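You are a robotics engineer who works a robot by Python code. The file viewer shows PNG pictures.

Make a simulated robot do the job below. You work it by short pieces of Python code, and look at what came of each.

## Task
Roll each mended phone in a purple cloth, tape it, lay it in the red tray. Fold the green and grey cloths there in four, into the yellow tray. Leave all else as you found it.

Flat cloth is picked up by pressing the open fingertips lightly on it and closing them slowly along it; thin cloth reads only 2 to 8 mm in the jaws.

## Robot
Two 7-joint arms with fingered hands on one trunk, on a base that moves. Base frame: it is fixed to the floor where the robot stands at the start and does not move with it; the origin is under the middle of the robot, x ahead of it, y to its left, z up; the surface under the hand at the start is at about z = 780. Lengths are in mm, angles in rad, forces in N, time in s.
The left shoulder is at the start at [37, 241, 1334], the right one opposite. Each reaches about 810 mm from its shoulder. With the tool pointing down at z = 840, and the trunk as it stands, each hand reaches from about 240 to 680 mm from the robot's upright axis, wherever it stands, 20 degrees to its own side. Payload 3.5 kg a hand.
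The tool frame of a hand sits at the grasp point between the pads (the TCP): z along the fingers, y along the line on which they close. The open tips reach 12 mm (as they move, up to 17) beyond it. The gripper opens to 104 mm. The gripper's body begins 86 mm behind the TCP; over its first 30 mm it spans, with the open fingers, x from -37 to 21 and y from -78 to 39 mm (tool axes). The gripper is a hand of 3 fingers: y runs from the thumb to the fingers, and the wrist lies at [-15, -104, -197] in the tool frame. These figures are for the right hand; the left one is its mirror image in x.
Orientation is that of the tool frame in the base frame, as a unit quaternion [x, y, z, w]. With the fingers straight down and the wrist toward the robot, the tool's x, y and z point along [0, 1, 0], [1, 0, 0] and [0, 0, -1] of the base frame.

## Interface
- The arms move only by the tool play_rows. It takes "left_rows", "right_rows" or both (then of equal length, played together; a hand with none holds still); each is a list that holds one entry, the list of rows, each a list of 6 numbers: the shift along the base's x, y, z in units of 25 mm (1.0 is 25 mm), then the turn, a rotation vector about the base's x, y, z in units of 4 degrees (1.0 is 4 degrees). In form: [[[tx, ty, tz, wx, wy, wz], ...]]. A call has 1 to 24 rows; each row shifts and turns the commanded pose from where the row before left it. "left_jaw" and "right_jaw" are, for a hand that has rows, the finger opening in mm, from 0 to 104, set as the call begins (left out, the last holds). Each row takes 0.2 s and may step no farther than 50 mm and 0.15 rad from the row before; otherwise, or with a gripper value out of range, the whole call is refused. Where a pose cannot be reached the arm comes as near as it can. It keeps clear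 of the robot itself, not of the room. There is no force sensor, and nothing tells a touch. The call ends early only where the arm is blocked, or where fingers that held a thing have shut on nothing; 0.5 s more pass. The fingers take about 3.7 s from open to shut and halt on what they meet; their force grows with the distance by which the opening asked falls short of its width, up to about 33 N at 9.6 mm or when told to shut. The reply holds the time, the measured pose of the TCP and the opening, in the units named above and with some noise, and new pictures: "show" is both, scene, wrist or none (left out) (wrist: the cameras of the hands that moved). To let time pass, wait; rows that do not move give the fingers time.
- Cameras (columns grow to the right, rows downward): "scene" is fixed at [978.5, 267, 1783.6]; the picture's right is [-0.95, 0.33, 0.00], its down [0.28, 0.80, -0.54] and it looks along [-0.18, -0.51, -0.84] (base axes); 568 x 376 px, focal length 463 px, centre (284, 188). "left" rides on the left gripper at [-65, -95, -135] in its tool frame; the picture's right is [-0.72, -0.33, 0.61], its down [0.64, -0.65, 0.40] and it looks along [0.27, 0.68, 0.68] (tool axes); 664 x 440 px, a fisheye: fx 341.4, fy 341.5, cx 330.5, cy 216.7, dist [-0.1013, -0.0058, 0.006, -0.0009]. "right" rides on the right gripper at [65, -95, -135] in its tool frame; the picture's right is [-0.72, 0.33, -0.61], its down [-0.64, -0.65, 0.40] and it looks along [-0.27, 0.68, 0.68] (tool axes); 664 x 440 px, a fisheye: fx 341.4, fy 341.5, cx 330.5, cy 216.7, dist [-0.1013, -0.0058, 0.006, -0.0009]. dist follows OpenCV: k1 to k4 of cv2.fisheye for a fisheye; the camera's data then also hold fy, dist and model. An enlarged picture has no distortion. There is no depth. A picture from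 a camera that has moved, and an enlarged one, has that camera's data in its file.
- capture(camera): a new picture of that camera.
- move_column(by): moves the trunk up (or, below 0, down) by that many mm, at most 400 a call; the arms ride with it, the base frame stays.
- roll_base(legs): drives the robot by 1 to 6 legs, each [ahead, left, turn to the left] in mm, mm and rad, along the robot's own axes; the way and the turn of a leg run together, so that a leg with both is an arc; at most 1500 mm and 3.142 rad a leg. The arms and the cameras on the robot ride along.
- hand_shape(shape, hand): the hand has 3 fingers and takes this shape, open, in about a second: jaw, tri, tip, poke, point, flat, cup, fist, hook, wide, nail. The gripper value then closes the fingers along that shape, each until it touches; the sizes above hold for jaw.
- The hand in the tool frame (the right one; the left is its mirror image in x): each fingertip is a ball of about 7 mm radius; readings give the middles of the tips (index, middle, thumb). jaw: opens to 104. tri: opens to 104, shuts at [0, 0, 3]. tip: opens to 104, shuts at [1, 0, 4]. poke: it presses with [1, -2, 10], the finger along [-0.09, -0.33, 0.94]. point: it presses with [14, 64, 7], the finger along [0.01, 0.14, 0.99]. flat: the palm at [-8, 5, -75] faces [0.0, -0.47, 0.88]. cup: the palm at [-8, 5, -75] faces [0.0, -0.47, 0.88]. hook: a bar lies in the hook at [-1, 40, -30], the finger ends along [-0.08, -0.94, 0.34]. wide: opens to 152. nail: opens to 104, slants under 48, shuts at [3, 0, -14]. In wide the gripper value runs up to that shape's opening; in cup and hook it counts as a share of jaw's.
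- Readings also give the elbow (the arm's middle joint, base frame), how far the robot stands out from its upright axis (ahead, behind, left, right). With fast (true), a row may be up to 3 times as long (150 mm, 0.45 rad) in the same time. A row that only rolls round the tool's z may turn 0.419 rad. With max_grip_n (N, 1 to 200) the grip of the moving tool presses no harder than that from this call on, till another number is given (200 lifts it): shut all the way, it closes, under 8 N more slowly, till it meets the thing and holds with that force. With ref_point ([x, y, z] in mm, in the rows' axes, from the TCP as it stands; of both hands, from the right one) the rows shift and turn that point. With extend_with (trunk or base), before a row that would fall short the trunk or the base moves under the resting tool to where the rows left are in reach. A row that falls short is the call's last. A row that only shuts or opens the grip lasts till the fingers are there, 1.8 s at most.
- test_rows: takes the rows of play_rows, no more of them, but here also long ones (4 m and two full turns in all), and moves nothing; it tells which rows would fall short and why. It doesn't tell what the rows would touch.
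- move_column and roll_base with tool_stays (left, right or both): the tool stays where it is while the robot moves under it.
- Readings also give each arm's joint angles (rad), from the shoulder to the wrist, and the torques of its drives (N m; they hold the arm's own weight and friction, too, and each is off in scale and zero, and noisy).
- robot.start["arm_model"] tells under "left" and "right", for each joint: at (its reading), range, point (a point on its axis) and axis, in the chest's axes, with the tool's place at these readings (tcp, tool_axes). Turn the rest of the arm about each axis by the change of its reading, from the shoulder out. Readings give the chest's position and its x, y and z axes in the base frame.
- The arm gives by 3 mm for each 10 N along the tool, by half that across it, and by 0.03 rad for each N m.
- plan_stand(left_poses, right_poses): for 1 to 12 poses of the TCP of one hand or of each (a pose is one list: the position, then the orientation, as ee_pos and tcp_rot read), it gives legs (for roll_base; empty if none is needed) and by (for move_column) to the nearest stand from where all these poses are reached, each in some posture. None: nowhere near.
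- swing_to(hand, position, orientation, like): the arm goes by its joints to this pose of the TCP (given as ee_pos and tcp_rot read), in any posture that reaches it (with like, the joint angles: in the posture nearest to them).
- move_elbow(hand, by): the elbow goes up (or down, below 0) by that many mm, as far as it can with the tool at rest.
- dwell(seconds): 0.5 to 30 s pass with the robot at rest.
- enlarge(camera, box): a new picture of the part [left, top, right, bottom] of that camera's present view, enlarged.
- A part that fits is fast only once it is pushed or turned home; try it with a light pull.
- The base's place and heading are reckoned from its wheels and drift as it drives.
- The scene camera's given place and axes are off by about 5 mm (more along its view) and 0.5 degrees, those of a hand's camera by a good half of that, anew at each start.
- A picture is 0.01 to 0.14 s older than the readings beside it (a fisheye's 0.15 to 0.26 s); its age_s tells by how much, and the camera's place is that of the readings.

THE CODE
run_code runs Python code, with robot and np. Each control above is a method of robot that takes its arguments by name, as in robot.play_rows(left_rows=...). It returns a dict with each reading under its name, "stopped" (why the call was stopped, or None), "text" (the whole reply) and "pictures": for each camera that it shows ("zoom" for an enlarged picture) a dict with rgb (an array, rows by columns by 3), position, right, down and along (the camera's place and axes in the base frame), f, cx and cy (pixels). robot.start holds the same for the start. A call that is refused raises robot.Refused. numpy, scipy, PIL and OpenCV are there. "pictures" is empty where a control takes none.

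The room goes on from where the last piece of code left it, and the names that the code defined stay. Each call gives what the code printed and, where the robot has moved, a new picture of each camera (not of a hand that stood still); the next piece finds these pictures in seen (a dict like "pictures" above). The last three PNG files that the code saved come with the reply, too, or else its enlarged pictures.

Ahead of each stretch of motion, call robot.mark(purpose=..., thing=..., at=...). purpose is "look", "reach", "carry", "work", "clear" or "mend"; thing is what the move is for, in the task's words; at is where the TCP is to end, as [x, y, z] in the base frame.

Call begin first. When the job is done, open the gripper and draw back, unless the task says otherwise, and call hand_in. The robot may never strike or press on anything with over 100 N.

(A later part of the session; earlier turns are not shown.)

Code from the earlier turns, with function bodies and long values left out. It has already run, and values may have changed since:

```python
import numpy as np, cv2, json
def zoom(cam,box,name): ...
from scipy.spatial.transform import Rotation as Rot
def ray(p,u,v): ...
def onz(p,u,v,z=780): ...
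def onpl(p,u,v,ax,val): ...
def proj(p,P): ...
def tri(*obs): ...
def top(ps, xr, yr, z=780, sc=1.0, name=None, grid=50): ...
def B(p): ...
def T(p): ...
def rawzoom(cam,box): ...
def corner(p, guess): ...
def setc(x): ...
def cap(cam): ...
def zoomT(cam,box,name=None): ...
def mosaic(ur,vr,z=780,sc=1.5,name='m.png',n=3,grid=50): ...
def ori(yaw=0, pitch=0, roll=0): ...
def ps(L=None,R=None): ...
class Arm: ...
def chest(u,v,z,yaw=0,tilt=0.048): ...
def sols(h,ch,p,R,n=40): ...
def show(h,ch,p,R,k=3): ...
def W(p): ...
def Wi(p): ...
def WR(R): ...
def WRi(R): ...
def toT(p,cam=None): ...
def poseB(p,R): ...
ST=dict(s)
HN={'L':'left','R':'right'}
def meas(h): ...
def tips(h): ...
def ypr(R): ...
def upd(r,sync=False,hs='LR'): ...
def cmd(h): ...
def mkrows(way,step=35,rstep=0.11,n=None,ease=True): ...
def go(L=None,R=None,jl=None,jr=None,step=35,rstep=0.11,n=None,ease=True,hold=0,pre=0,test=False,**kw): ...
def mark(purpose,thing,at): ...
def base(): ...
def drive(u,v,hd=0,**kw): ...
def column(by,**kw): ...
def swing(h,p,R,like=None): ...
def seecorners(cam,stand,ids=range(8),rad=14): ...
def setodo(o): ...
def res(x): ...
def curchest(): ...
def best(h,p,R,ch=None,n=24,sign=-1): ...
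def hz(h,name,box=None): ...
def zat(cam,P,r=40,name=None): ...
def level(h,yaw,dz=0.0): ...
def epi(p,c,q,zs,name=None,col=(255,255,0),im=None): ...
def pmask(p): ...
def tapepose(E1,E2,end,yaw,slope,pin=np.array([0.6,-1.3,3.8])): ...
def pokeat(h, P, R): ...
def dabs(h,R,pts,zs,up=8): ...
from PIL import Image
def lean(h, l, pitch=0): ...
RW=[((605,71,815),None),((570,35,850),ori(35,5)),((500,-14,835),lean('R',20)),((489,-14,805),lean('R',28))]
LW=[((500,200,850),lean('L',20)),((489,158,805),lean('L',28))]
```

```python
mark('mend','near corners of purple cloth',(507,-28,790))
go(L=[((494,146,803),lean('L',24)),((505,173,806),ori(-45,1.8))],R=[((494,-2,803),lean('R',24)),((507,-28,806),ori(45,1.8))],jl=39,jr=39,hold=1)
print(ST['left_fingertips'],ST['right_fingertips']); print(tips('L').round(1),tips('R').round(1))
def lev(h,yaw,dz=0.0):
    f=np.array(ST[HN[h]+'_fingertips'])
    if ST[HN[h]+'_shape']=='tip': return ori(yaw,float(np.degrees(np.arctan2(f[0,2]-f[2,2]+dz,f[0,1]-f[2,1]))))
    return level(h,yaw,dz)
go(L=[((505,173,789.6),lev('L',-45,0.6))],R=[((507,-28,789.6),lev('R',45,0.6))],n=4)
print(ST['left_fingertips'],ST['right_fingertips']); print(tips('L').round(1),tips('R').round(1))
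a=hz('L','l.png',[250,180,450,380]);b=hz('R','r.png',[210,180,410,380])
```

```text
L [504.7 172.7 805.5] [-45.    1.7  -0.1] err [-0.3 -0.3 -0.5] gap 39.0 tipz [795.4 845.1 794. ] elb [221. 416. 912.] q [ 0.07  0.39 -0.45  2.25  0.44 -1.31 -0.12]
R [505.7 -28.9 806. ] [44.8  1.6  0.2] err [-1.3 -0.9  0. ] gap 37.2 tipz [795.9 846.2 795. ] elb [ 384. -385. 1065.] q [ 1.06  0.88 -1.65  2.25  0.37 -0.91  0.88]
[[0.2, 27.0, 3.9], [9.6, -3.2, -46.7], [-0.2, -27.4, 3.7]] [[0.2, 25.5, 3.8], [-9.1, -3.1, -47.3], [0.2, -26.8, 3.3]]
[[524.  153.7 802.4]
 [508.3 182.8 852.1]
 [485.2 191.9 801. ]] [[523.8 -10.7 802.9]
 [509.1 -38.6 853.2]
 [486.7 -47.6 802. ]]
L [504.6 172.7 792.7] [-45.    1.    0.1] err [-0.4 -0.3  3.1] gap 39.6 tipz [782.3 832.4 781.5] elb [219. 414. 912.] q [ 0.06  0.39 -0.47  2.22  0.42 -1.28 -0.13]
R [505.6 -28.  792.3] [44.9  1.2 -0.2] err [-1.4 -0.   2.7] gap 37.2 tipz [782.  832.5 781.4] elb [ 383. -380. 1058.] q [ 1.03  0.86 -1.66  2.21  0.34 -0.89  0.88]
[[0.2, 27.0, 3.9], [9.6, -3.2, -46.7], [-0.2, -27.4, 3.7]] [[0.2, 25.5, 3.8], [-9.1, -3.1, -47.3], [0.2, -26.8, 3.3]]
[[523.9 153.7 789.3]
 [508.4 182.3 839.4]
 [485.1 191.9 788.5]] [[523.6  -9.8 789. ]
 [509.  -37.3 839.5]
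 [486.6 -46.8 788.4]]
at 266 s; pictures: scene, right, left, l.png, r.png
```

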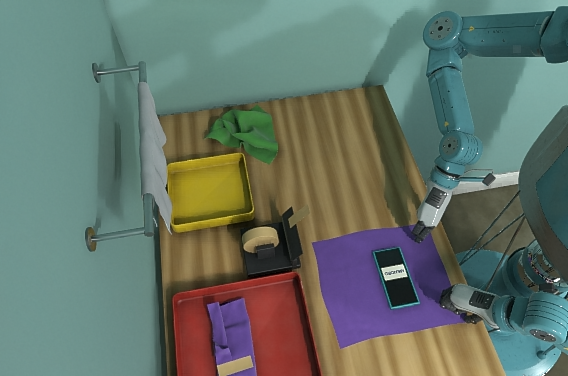

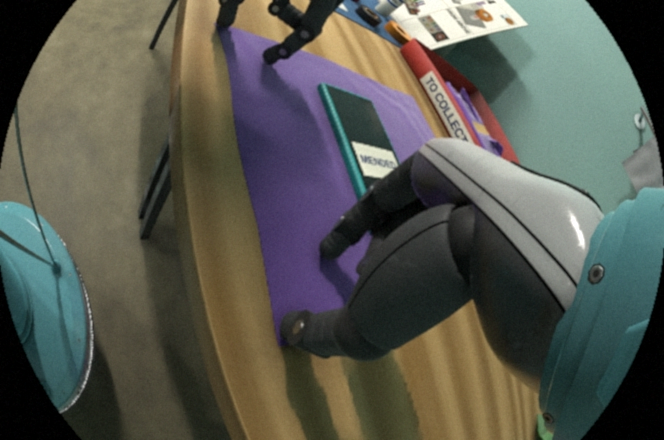

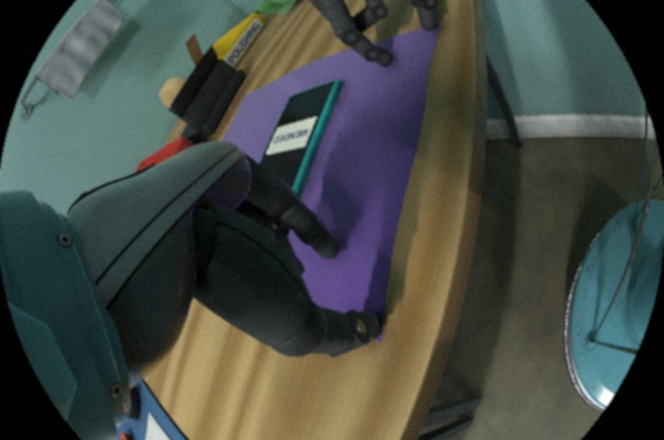

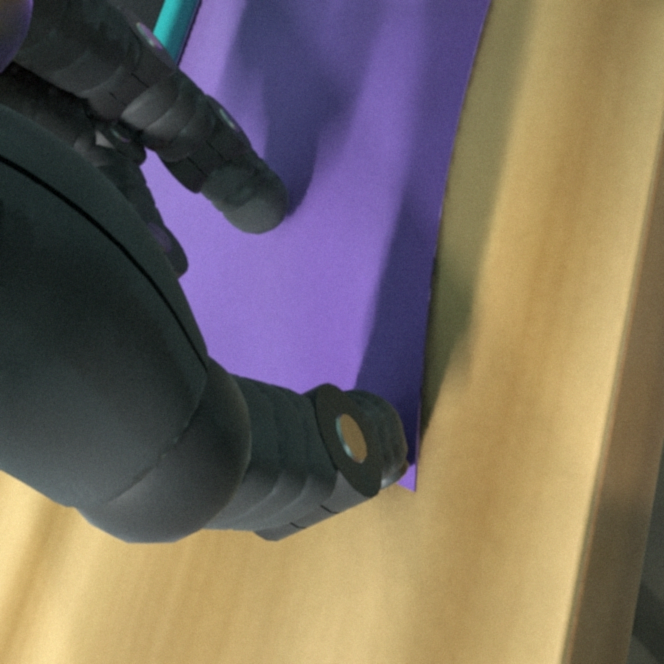

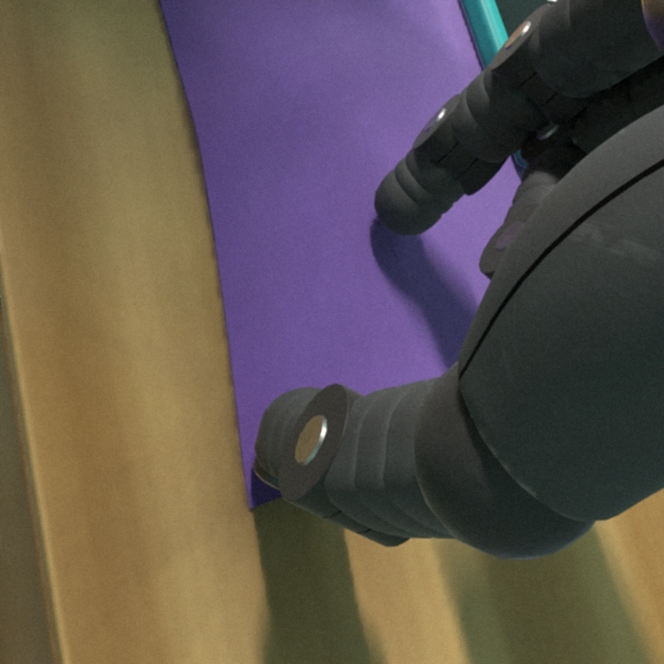

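```python
go(L=[((511,167,789.2),None)],R=[((513,-22,789.2),None)],jl=21,jr=21,n=4,ease=False)
print(ST['left_fingertips'],ST['right_fingertips']); print(tips('L').round(1),tips('R').round(1))
a=hz('L','l.png',[250,180,450,380]);b=hz('R','r.png',[210,180,410,380])
```

```text
L [510.8 166.7 789.9] [-45.    0.9   0.1] err [-0.2 -0.3  0.7] gap 20.1 tipz [783.6 833.5 783.2] elb [225. 408. 910.] q [ 0.08  0.37 -0.48  2.18  0.41 -1.29 -0.14]
R [512.  -21.6 790.8] [45.1  1.4  0. ] err [-1.   0.4  1.6] gap 14.7 tipz [780.8 834.4 782.7] elb [ 390. -374. 1059.] q [ 1.05  0.83 -1.67  2.18  0.35 -0.88  0.89]
[[-1.4, 6.0, -0.6], [9.2, -3.1, -50.6], [-1.0, -9.2, -0.4]] [[0.3, 9.6, 3.2], [-9.2, -4.4, -50.7], [0.7, -10.3, 0.9]]
[[514.  161.5 790.6]
 [514.5 175.9 840.5]
 [503.6 172.5 790.2]] [[518.6 -14.5 787.8]
 [514.5 -32.1 841.4]
 [504.2 -28.4 789.7]]
at 267 s; pictures: scene, right, left, l.png, r.png
```

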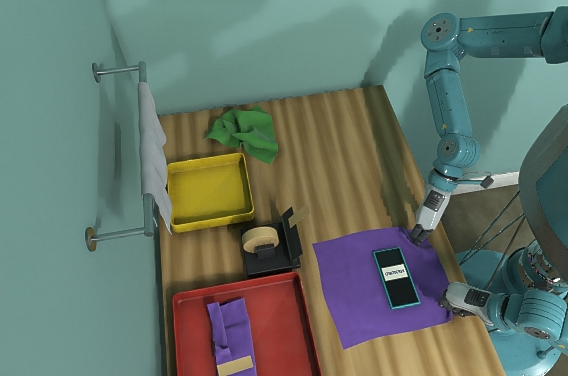

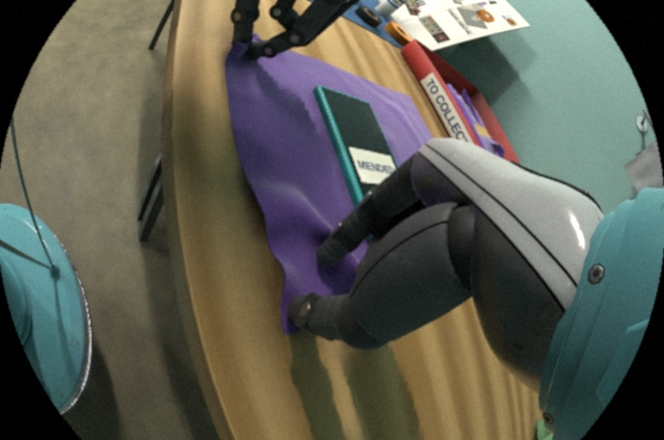

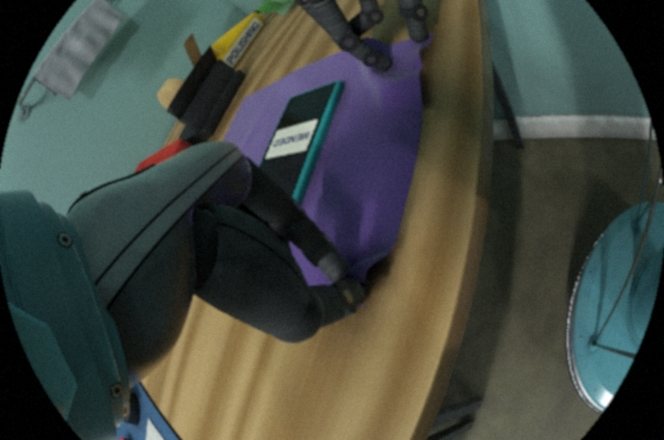

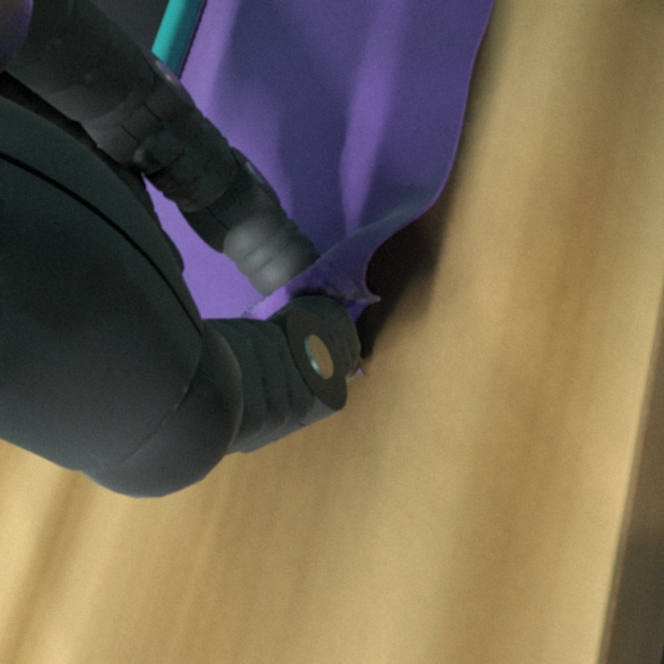

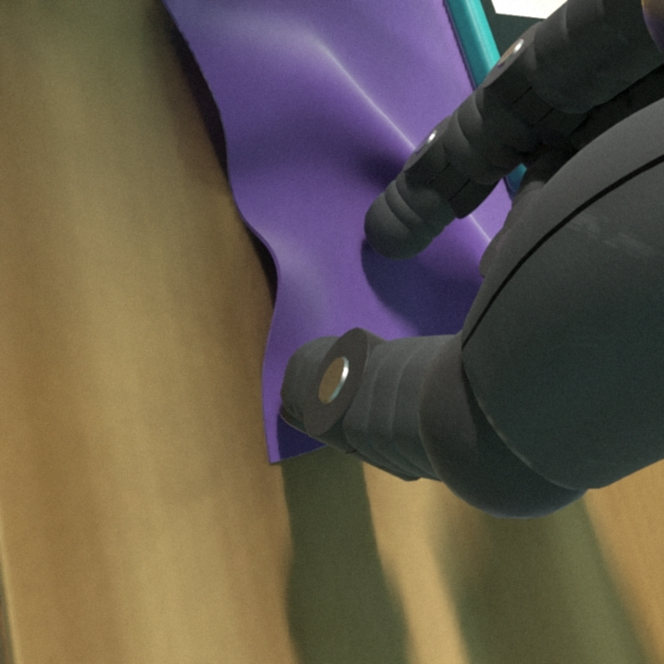

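```python
r=robot.dwell(seconds=0.5); upd(r)
print(ST['left_fingertips'],ST['right_fingertips']); print(tips('L').round(1),tips('R').round(1))
a=hz('L','l.png',[250,180,450,380]);b=hz('R','r.png',[210,180,410,380])
mosaic((430,700),(-100,240),781,2.6,'m.png',grid=20)
```

```text
L [511.1 166.4 791.5] [-45.1   1.2   0.1] err [ 0.1 -0.6  2.3] gap 12.9 tipz [782.1 833.  782.2] elb [225. 408. 910.] q [ 0.08  0.37 -0.48  2.19  0.42 -1.28 -0.14]
R [512.4 -20.8 792.8] [45.1  1.3  0.2] err [-0.6  1.2  3.6] gap 23.1 tipz [781.8 833.9 781.9] elb [ 391. -373. 1060.] q [ 1.06  0.83 -1.67  2.18  0.36 -0.88  0.89]
[[-0.1, 9.7, 2.6], [8.8, -2.8, -48.6], [-0.6, -10.9, 2.1]] [[0.6, 18.3, 4.4], [-9.0, -4.4, -48.2], [0.0, -20.5, 3.4]]
[[517.9 159.4 789.1]
 [514.6 175.3 840. ]
 [503.1 173.6 789.2]] [[524.9  -7.4 788.8]
 [514.9 -31.2 840.9]
 [497.9 -35.3 788.9]]
at 269 s; pictures: scene, l.png, r.png, m.png
```

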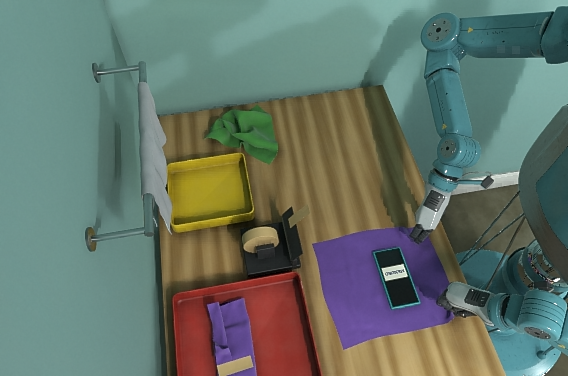

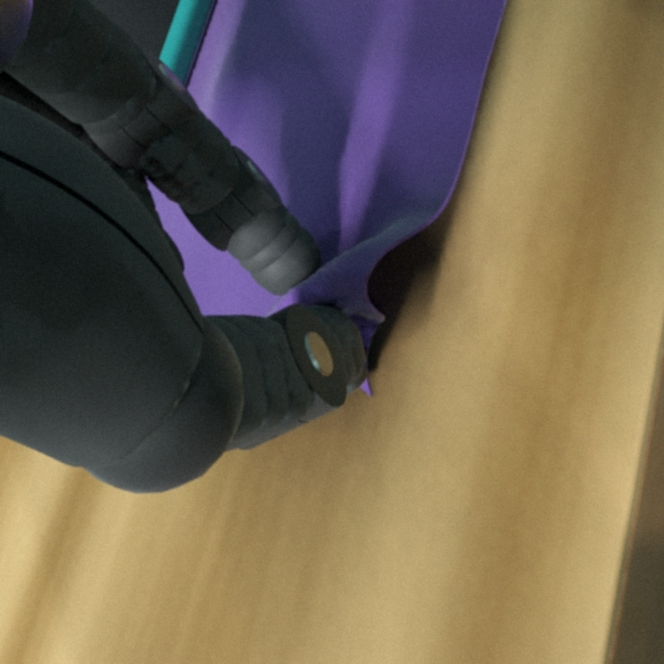

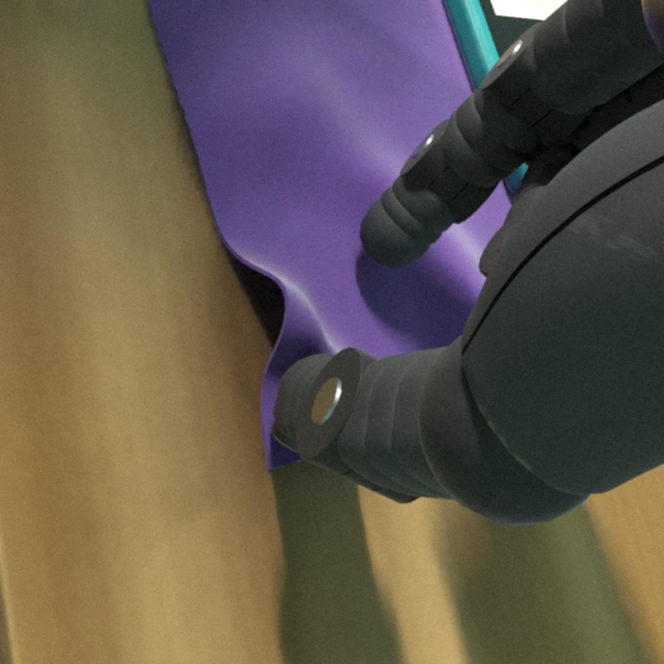

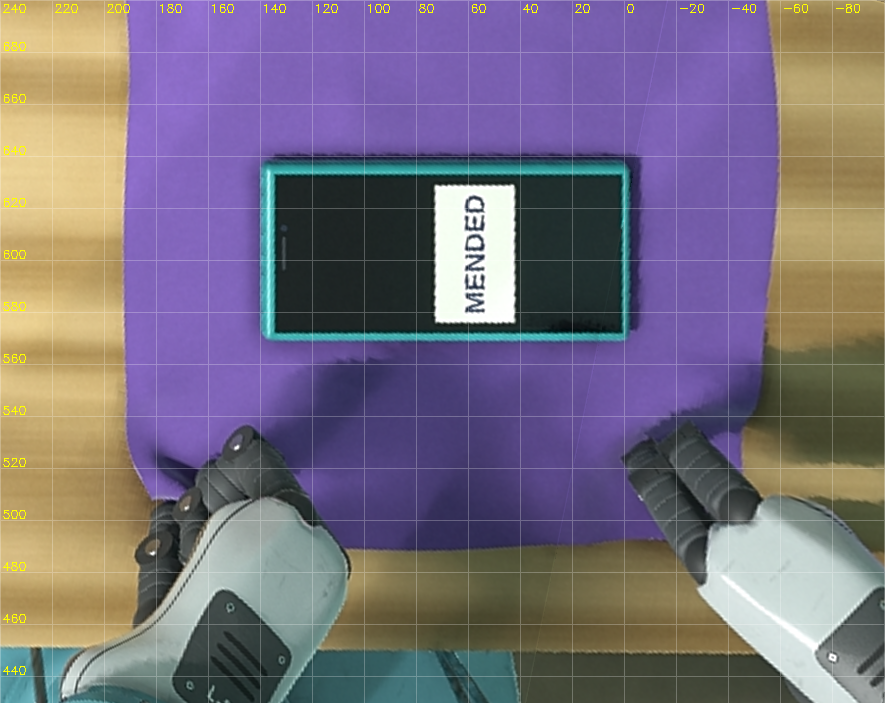

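```python
go(L=[((511.5,166.5,790.2),None)],R=[((516,-19,790.0),None)],jl=0,jr=0,n=3,ease=False,hold=4,max_grip_n=20)
print(ST['left_fingertips'],ST['right_fingertips'])
mark('work','near flap of purple cloth',(640,-19,805))
go(L=[((520,166.5,815),None)],R=[((522,-19,815),None)],n=4)
print(ST['left_fingertips'],ST['right_fingertips'])
a=hz('L','l.png',[230,160,490,420]);b=hz('R','r.png',[170,160,430,420])
mosaic((430,700),(-100,240),781,2.6,'m.png',grid=20)
```

```text
L [510.7 166.3 791.2] [-45.1   1.1   0.1] err [-0.8 -0.2  1. ] gap 7.2 tipz [781.3 843.1 781.9] elb [225. 408. 910.] q [ 0.08  0.37 -0.48  2.19  0.41 -1.28 -0.13]
R [514.  -19.3 793.3] [45.1  1.2  0.1] err [-2.  -0.3  3.3] gap 0.0 tipz [783.5 834.4 780.8] elb [ 393. -372. 1059.] q [ 1.06  0.82 -1.67  2.18  0.37 -0.89  0.89]
[[-1.9, 5.5, 3.0], [9.4, -2.4, -58.9], [-1.6, -7.1, 2.2]] [[2.6, 3.4, 2.9], [-9.0, -4.4, -48.2], [-1.1, -7.7, 5.3]]
L [519.7 166.  815. ] [-45.1   1.    0.1] err [-0.3 -0.5  0. ] gap 6.9 tipz [805.1 866.9 805.7] elb [240. 402. 910.] q [ 0.13  0.35 -0.46  2.22  0.44 -1.38 -0.13]
R [521.  -18.9 815.1] [45.1  1.3 -0. ] err [-1.   0.1  0.1] gap 0.0 tipz [808.5 860.6 809. ] elb [ 398. -374. 1070.] q [ 1.11  0.83 -1.65  2.21  0.44 -0.92  0.87]
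[[-1.9, 5.5, 3.0], [9.4, -2.4, -58.9], [-1.6, -7.1, 2.2]] [[3.6, -8.1, -0.6], [-9.4, -3.5, -52.6], [-7.2, 2.8, -0.8]]
at 272 s; pictures: scene, right, left, l.png, r.png, m.png
```

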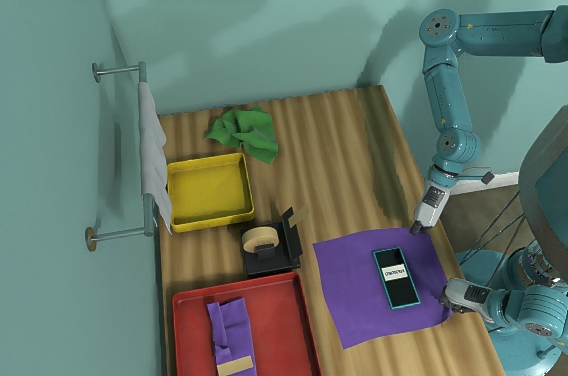

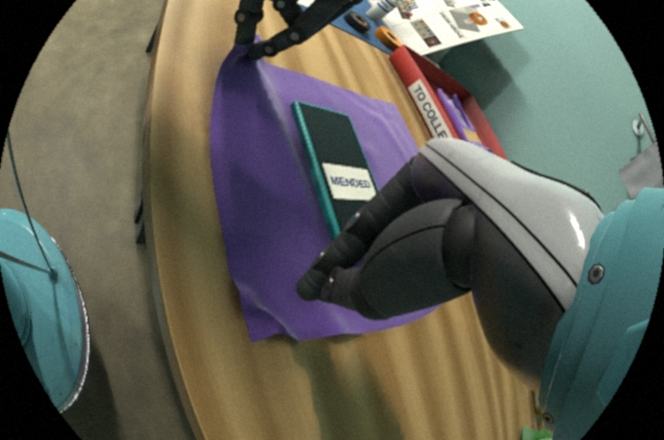

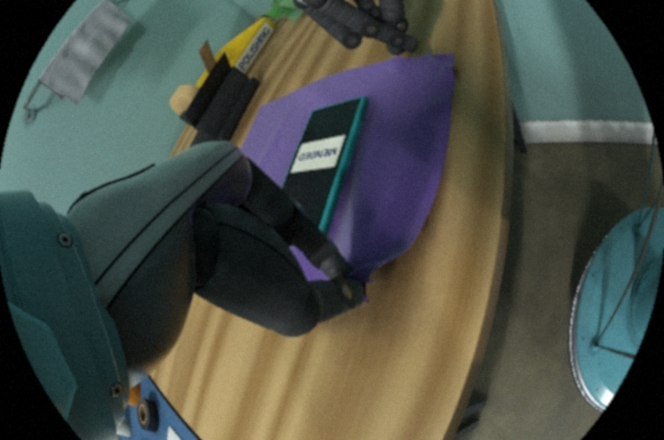

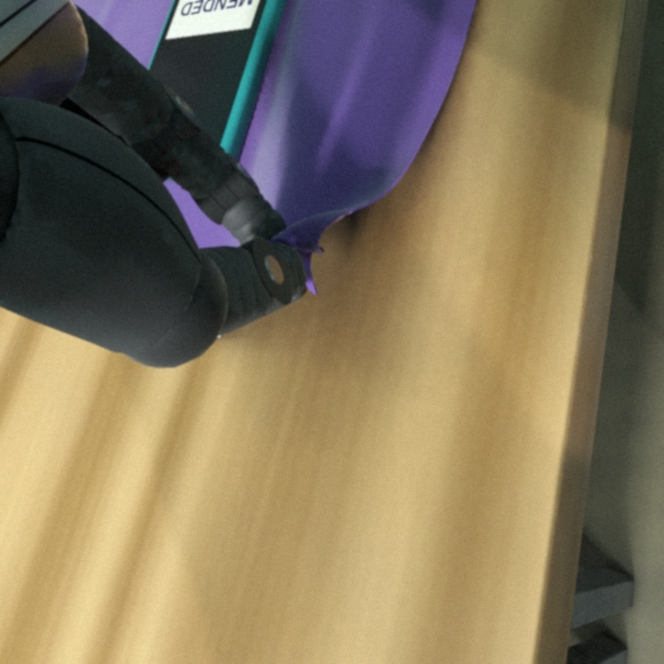

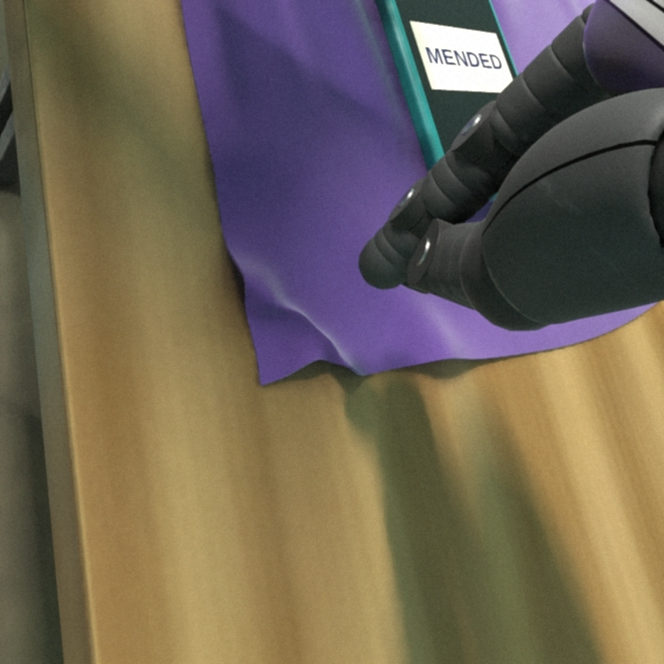

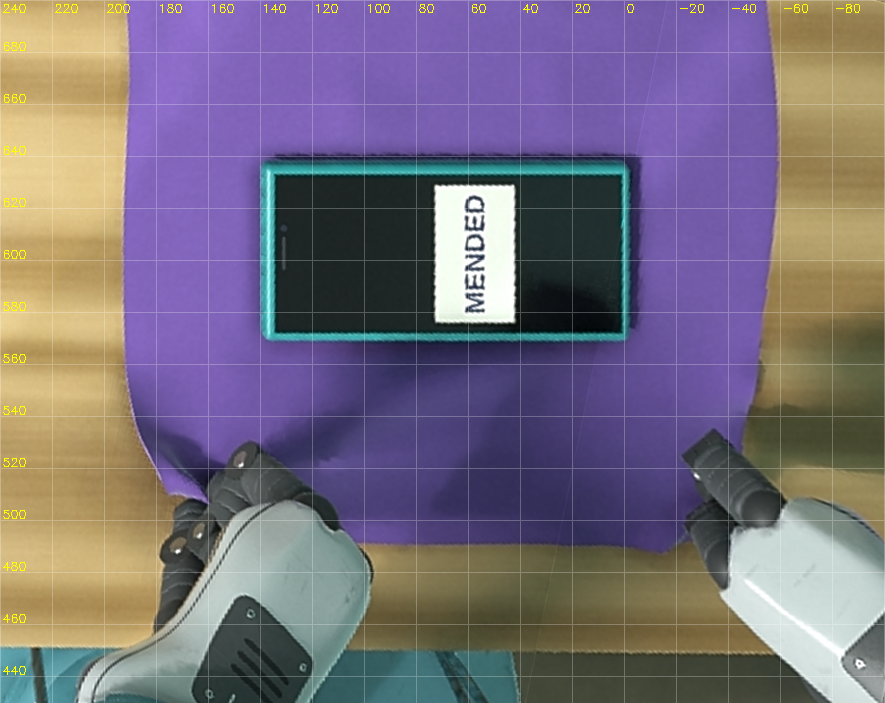

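```python
mark('mend','right near corner of purple cloth',(507,-25,790))
upd(robot.hand_shape(shape='jaw',hand='right'),hs='R')
pr=zoomT('right',[150,170,420,440]); top([pr],(460,580),(-80,40),782,6,'t.png',10)
print(ST['right_fingertips'])
```

```text
R [521.  -18.9 815.2] [45.1  1.3 -0. ] err [-1.   0.1  0.2] gap 91.5 tipz [805.8 804.1 805. ] elb [ 398. -374. 1070.] q [ 1.11  0.83 -1.65  2.21  0.44 -0.92  0.87]
[[7.9, 57.0, 3.7], [-10.6, 49.7, 5.2], [-2.7, -56.4, 1.9]]
at 273 s; pictures: scene, right, t.png
```

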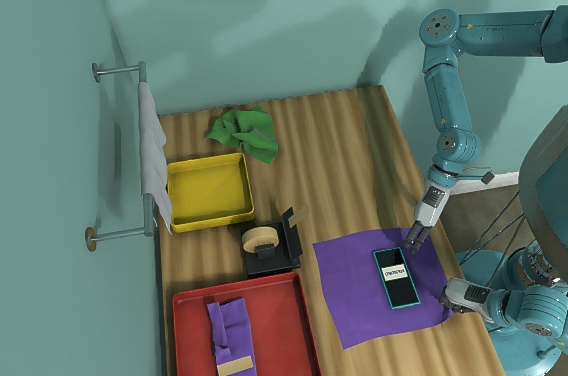

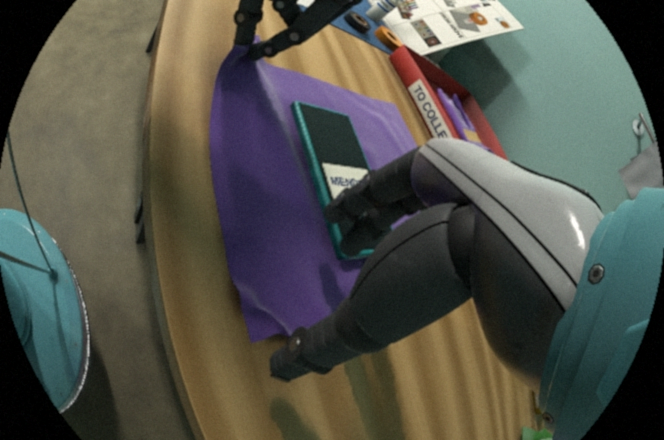

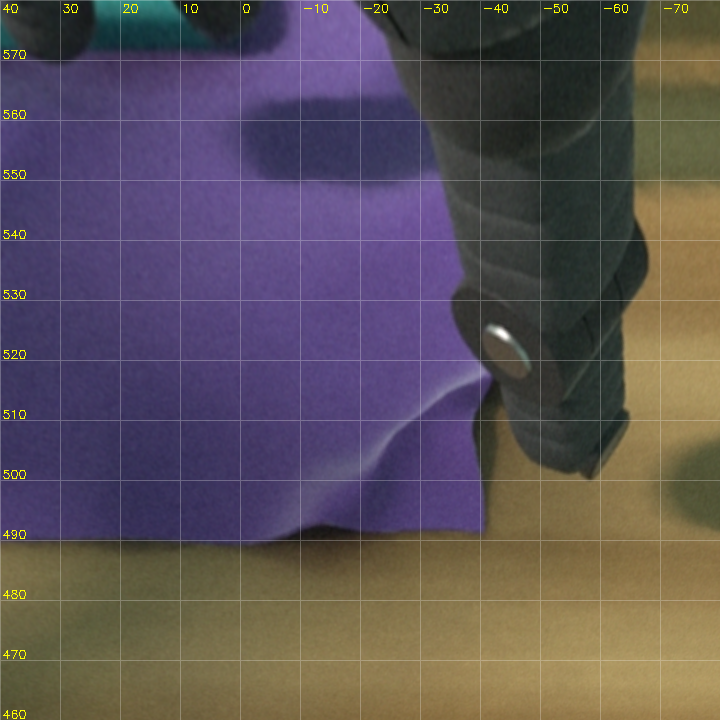

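```python
go(R=[((516.5,-16.5,803),ori(45,1.5))],jr=40,n=4,hold=7)
print(ST['right_fingertips'])
go(R=[((516.5,-16.5,790),level('R',45,0.3))],n=3)
print(tips('R').round(1))
go(R=[((522.5,-10.5,790),None)],jr=0,n=7,ease=False,hold=3,max_grip_n=20)
print(ST['right_fingertips'])
b=hz('R','r.png',[210,180,410,380])
```

```text
R [515.1 -16.9 803.2] [45.1  1.3  0.2] err [-1.4 -0.4  0.2] gap 39.6 tipz [793.7 792.5 792.7] elb [ 395. -372. 1062.] q [ 1.07  0.82 -1.65  2.2   0.39 -0.92  0.88]
[[6.1, 27.1, 3.1], [-11.2, 27.3, 4.3], [0.0, -28.4, 2.8]]
R [515.2 -16.8 792.3] [45.1  1.3  0.2] err [-1.3 -0.3  2.3] gap 39.9 tipz [782.8 781.6 781.8] elb [ 393. -370. 1057.] q [ 1.05  0.81 -1.66  2.17  0.37 -0.89  0.88]
[[530.1   6.8 789.8]
 [542.5  -5.3 788.6]
 [495.2 -36.8 788.8]]
R [521.4 -10.5 793. ] [45.1  1.3  0.2] err [-1.1 -0.   3. ] gap 0.0 tipz [782.8 780.8 781.7] elb [ 399. -364. 1055.] q [ 1.06  0.79 -1.65  2.15  0.39 -0.9   0.87]
[[6.1, -0.1, 3.2], [-9.7, -0.3, 5.2], [0.2, -9.2, 4.1]]
at 279 s; pictures: scene, right, r.png
```

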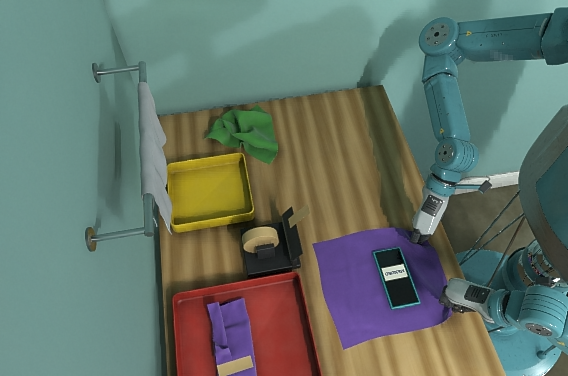

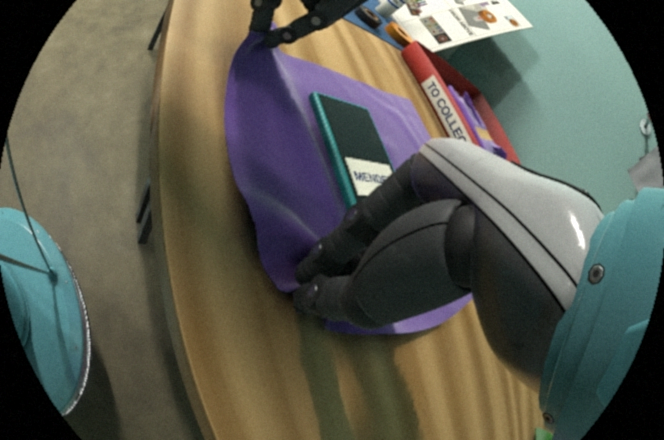

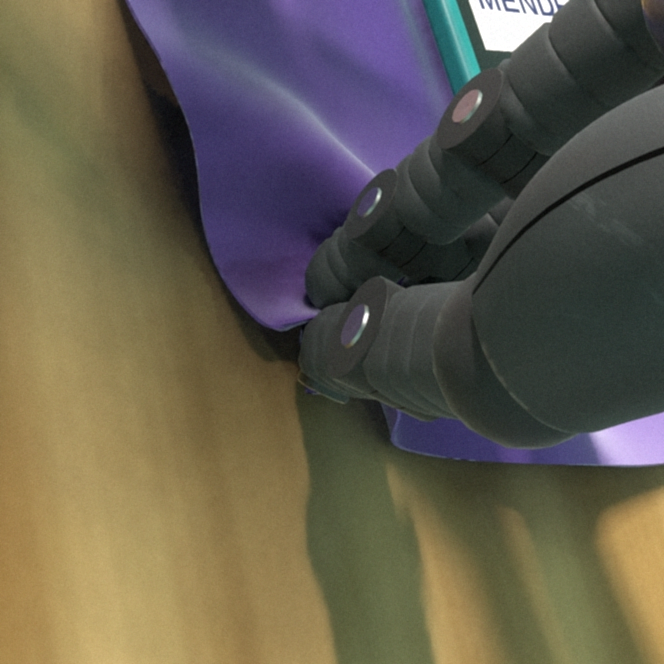

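```python
def ry(a,R): return Rot.from_euler('y',a,degrees=True).as_matrix()@R   # a>0: fingers swing toward the robot
RL0=ori(-45,1);RR0=ori(45,1.3)
mark('work','near flap of purple cloth',(628,-16,808))
go(L=[((525,166.5,822),ry(3,RL0)),((560,166.5,846),ry(12,RL0))],R=[((530,-13,818),ry(3,RR0)),((562,-16,840),ry(12,RR0))],step=14)
print(ST['left_fingertips'],ST['right_fingertips'])
a=zoomT('left',[200,0,640,440],'l.png');b=zoomT('right',[24,0,464,440],'r.png')
zat('scene',(590,72,800),130,'z.png')
```

```text
L [559.5 165.5 846.5] [-45.5  -7.3  -8.6] err [-0.5 -1.   0.5] gap 5.1 tipz [836.1 896.2 838.5] elb [322. 380. 923.] q [ 0.42  0.27 -0.42  2.02  0.65 -1.65 -0.08]
R [560.8 -16.4 840.8] [45.4 -7.   8.5] err [-1.2 -0.4  0.8] gap 0.0 tipz [831.9 826.9 830.9] elb [ 433. -357. 1106.] q [ 1.32  0.76 -1.64  2.    1.   -0.87  0.63]
[[-2.3, 5.5, 3.1], [9.4, -2.4, -58.9], [-1.6, -7.1, 2.2]] [[6.2, 1.2, 2.7], [-9.6, 2.1, 5.3], [0.2, -9.2, 4.1]]
at 281 s; pictures: scene, right, left, l.png, r.png, z.png
```

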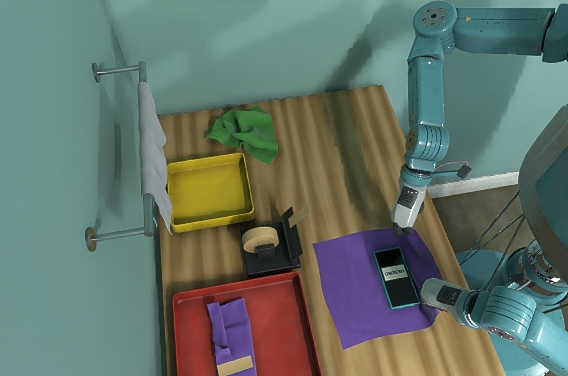

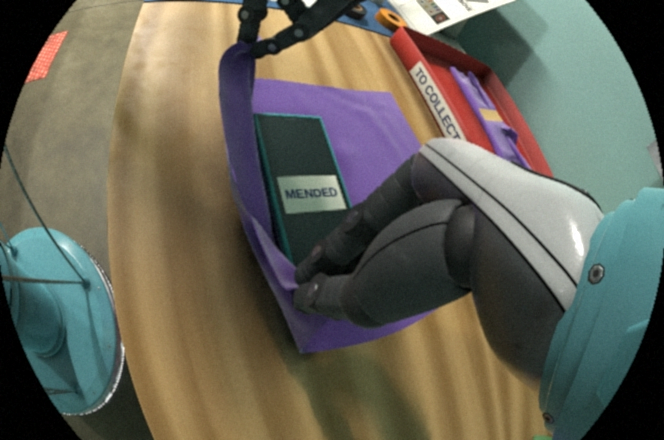

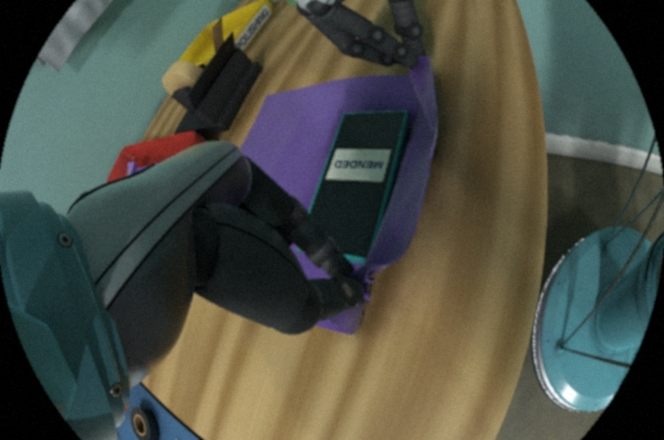

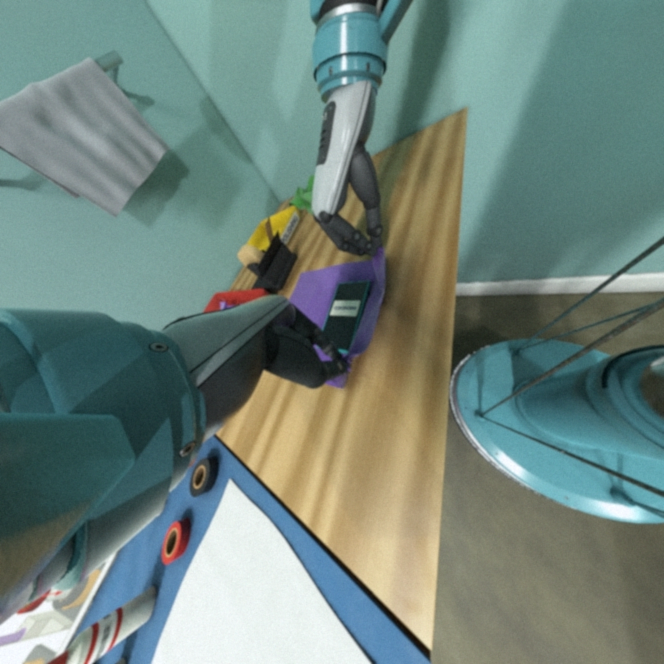

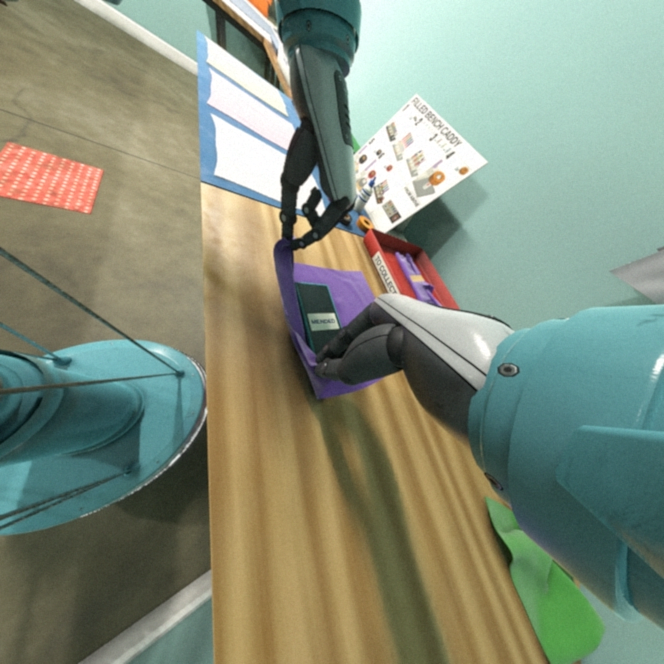

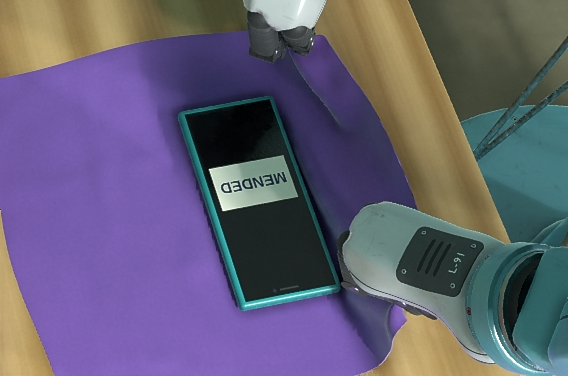

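```python
LW=[((598,168,843),ry(22,RL0)),((628,169,822),ry(32,RL0)),((640,169,803),ry(36,RL0))]
RW=[((596,-18,838),ry(22,RR0)),((622,-19,820),ry(32,RR0)),((634,-19,804),ry(36,RR0))]
if go(L=LW,R=RW,test=True):
    go(L=LW,R=RW,step=14)
    print(ST['left_fingertips'],ST['right_fingertips'])
    a=zoomT('left',[260,40,540,380],'l.png');b=zoomT('right',[124,40,404,380],'r.png')
    zat('scene',(610,72,800),130,'z.png')
```

```text
6 rows: every row is in reach
L [639.5 168.6 803.1] [-50.6 -23.5 -27.1] err [-0.5 -0.4  0.1] gap 5.1 tipz [792.3 841.2 797.8] elb [437. 350. 997.] q [ 0.89  0.18 -0.57  1.07  0.97 -1.6  -0.22]
R [632.5 -19.8 804.3] [ 50.7 -23.3  27.1] err [-1.5 -0.8  0.3] gap 0.0 tipz [797.2 788.1 797.7] elb [ 480. -265. 1088.] q [ 1.32  0.41 -1.57  1.11  1.78 -1.09 -0.08]
[[-2.3, 5.5, 3.1], [9.4, -2.4, -58.9], [-1.6, -7.1, 2.2]] [[6.2, 1.2, 2.7], [-9.6, 2.1, 5.3], [0.2, -9.2, 4.1]]
at 284 s; pictures: scene, right, left, l.png, r.png, z.png
```

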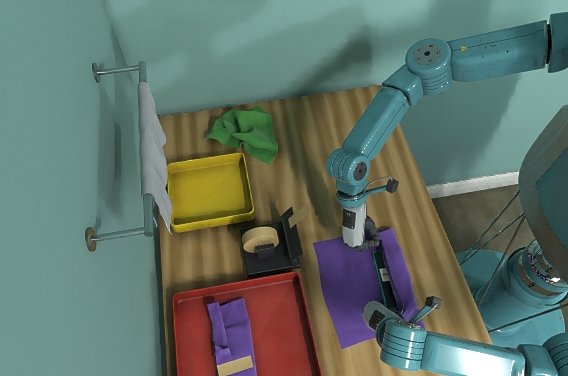

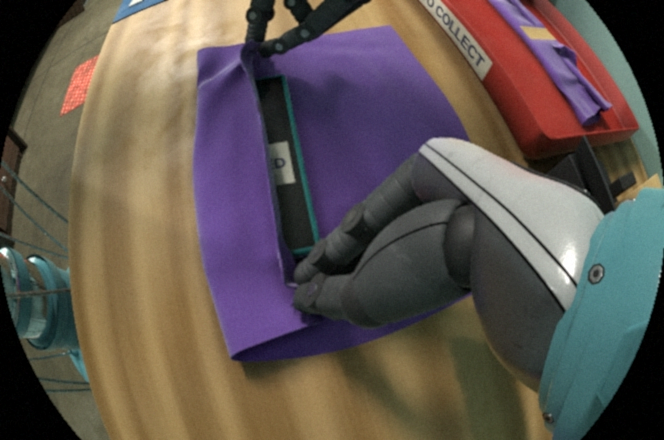

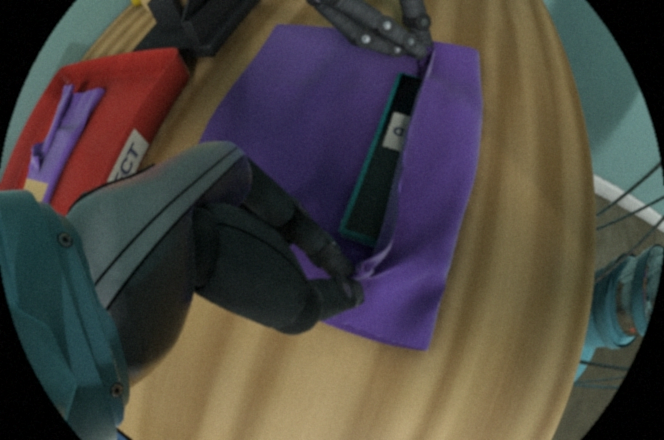

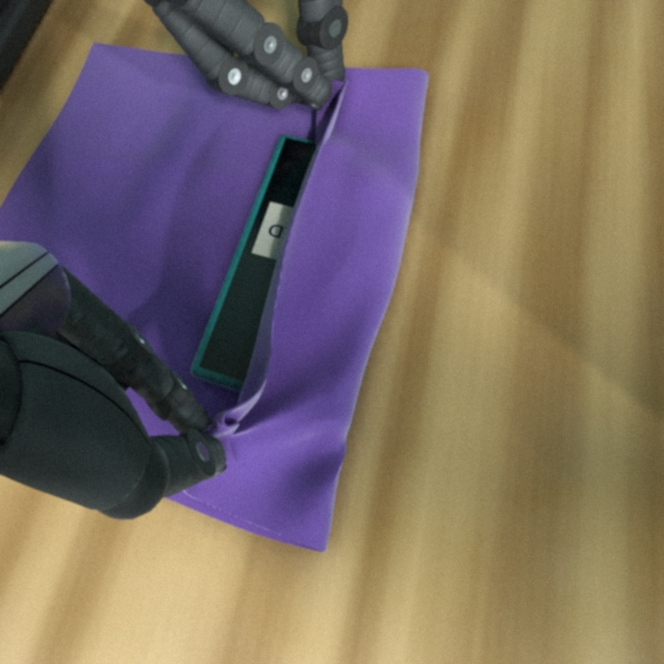

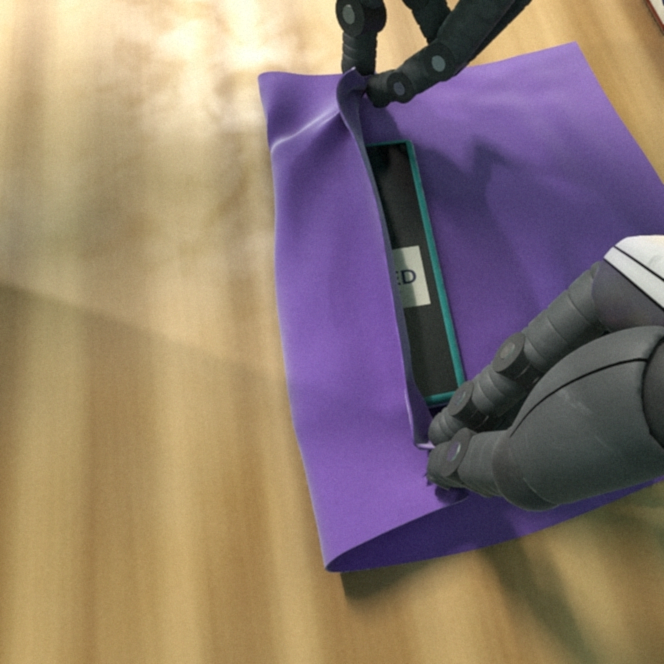

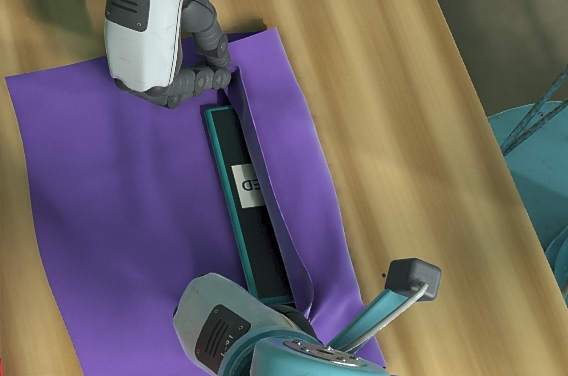

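```python
LW=[((645,172,806),ry(40,ori(-8,0)))]
RW=[((639,-24,808),ry(40,ori(8,0)))]
if go(L=LW,R=RW,test=True):
    go(L=LW,R=RW,step=14)
    a=zoomT('left',[260,40,540,380],'l.png');b=zoomT('right',[124,40,404,380],'r.png')
    zat('scene',(610,72,800),130,'z.png')
```

```text
8 rows: every row is in reach
L [644.2 171.5 805.8] [-10.3 -39.5  -6.4] err [-0.8 -0.5 -0.2] gap 5.1 tipz [793.1 844.7 801.8] elb [ 452.  343. 1014.] q [ 0.98  0.18 -0.81  1.12  0.78 -1.68  0.5 ]
R [637.9 -25.5 808. ] [ 10.4 -39.5   6.4] err [-1.1 -1.5  0. ] gap 0.0 tipz [798.7 796.5 803.7] elb [ 499. -238. 1121.] q [ 1.46  0.32 -1.78  1.16  1.56 -1.2   0.74]
at 286 s; pictures: scene, right, left, l.png, r.png, z.png
```

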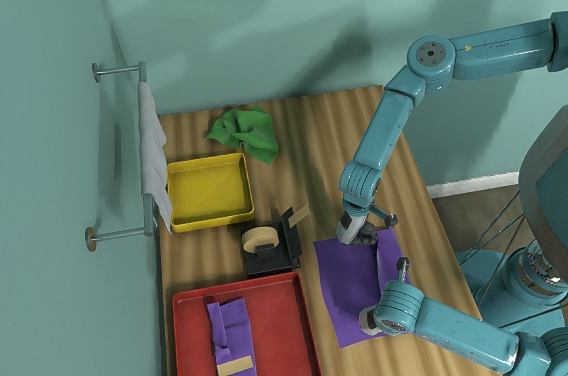

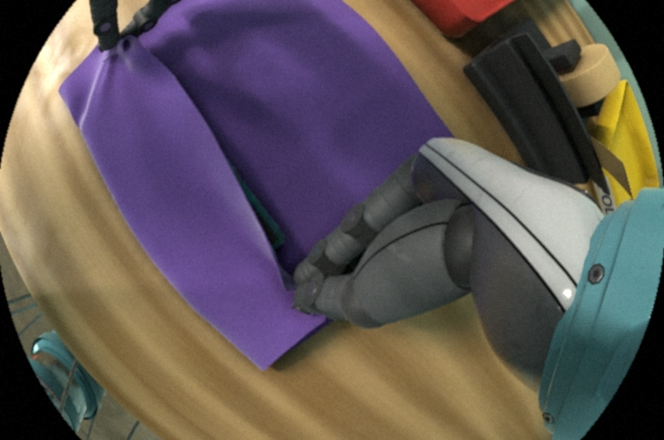

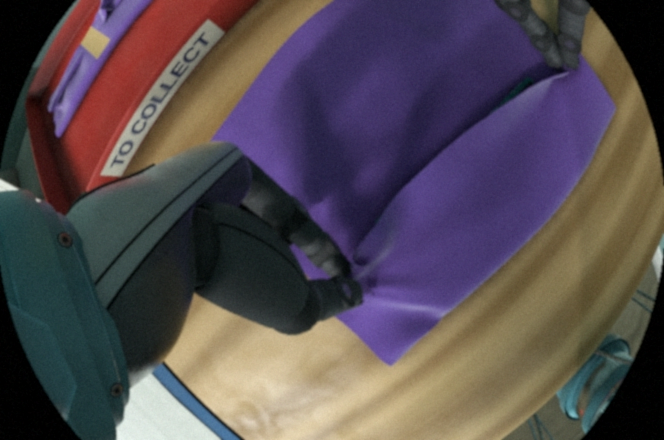

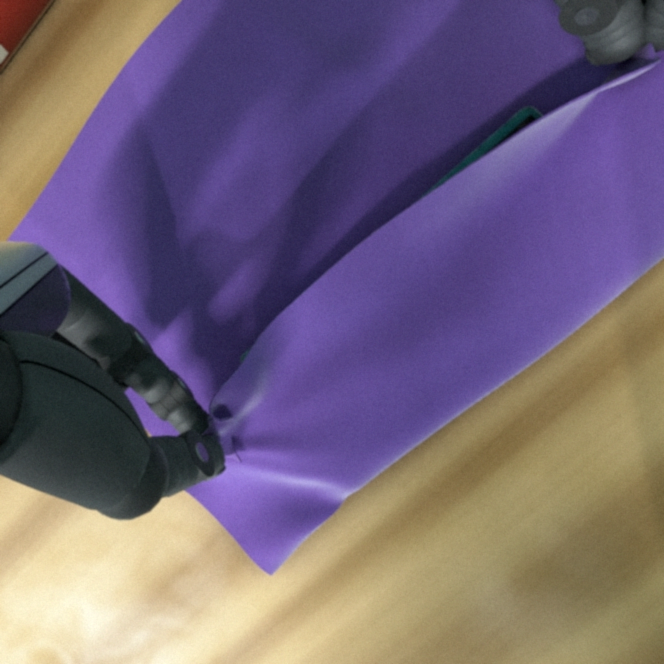

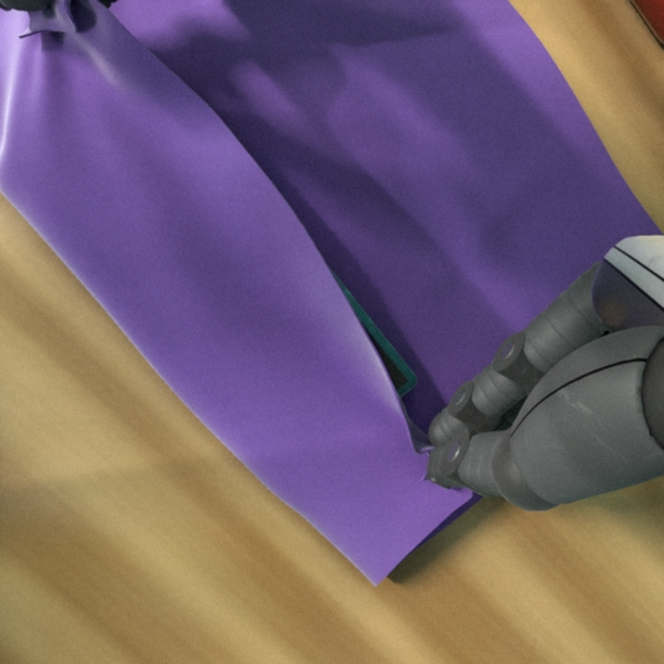

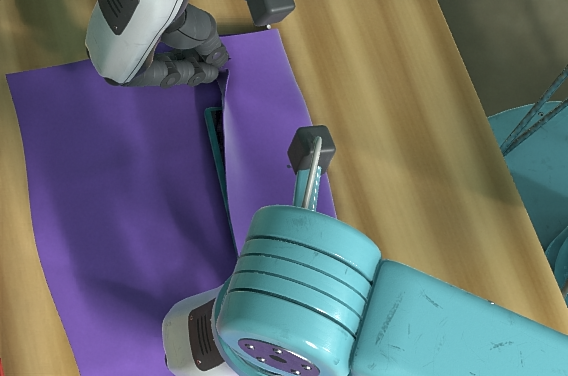

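```python
mark('clear','near flap of purple cloth',(660,-70,850))
go(L=[((666,190,812),None),((680,215,850),ry(20,ori(-8,0)))],R=[((660,-42,814),None),((660,-70,850),ry(15,ori(8,0)))],jl=30,jr=30,step=14,pre=4)
pl=cap('left');pr=cap('right')
mosaic((520,820),(-100,240),787,2.6,'m.png',grid=20)
Image.fromarray(np.vstack([pl['rgb'],pr['rgb']])).save('h.png')
```

```text
L [679.5 214.8 850.6] [ -8.6 -19.4  -3.1] err [-0.5 -0.2  0.6] gap 31.5 tipz [832.4 889.  847.5] elb [ 430.  406. 1007.] q [ 0.91  0.38 -0.76  1.53  0.66 -1.59  0.56]
R [658.9 -70.5 850.9] [  8.2 -15.    2.3] err [-1.1 -0.5  0.9] gap 30.0 tipz [834.2 834.1 846.3] elb [ 472. -325. 1161.] q [ 1.6   0.62 -1.85  1.71  1.08 -1.02  1.14]
at 289 s; pictures: scene, right, left, m.png, h.png
```

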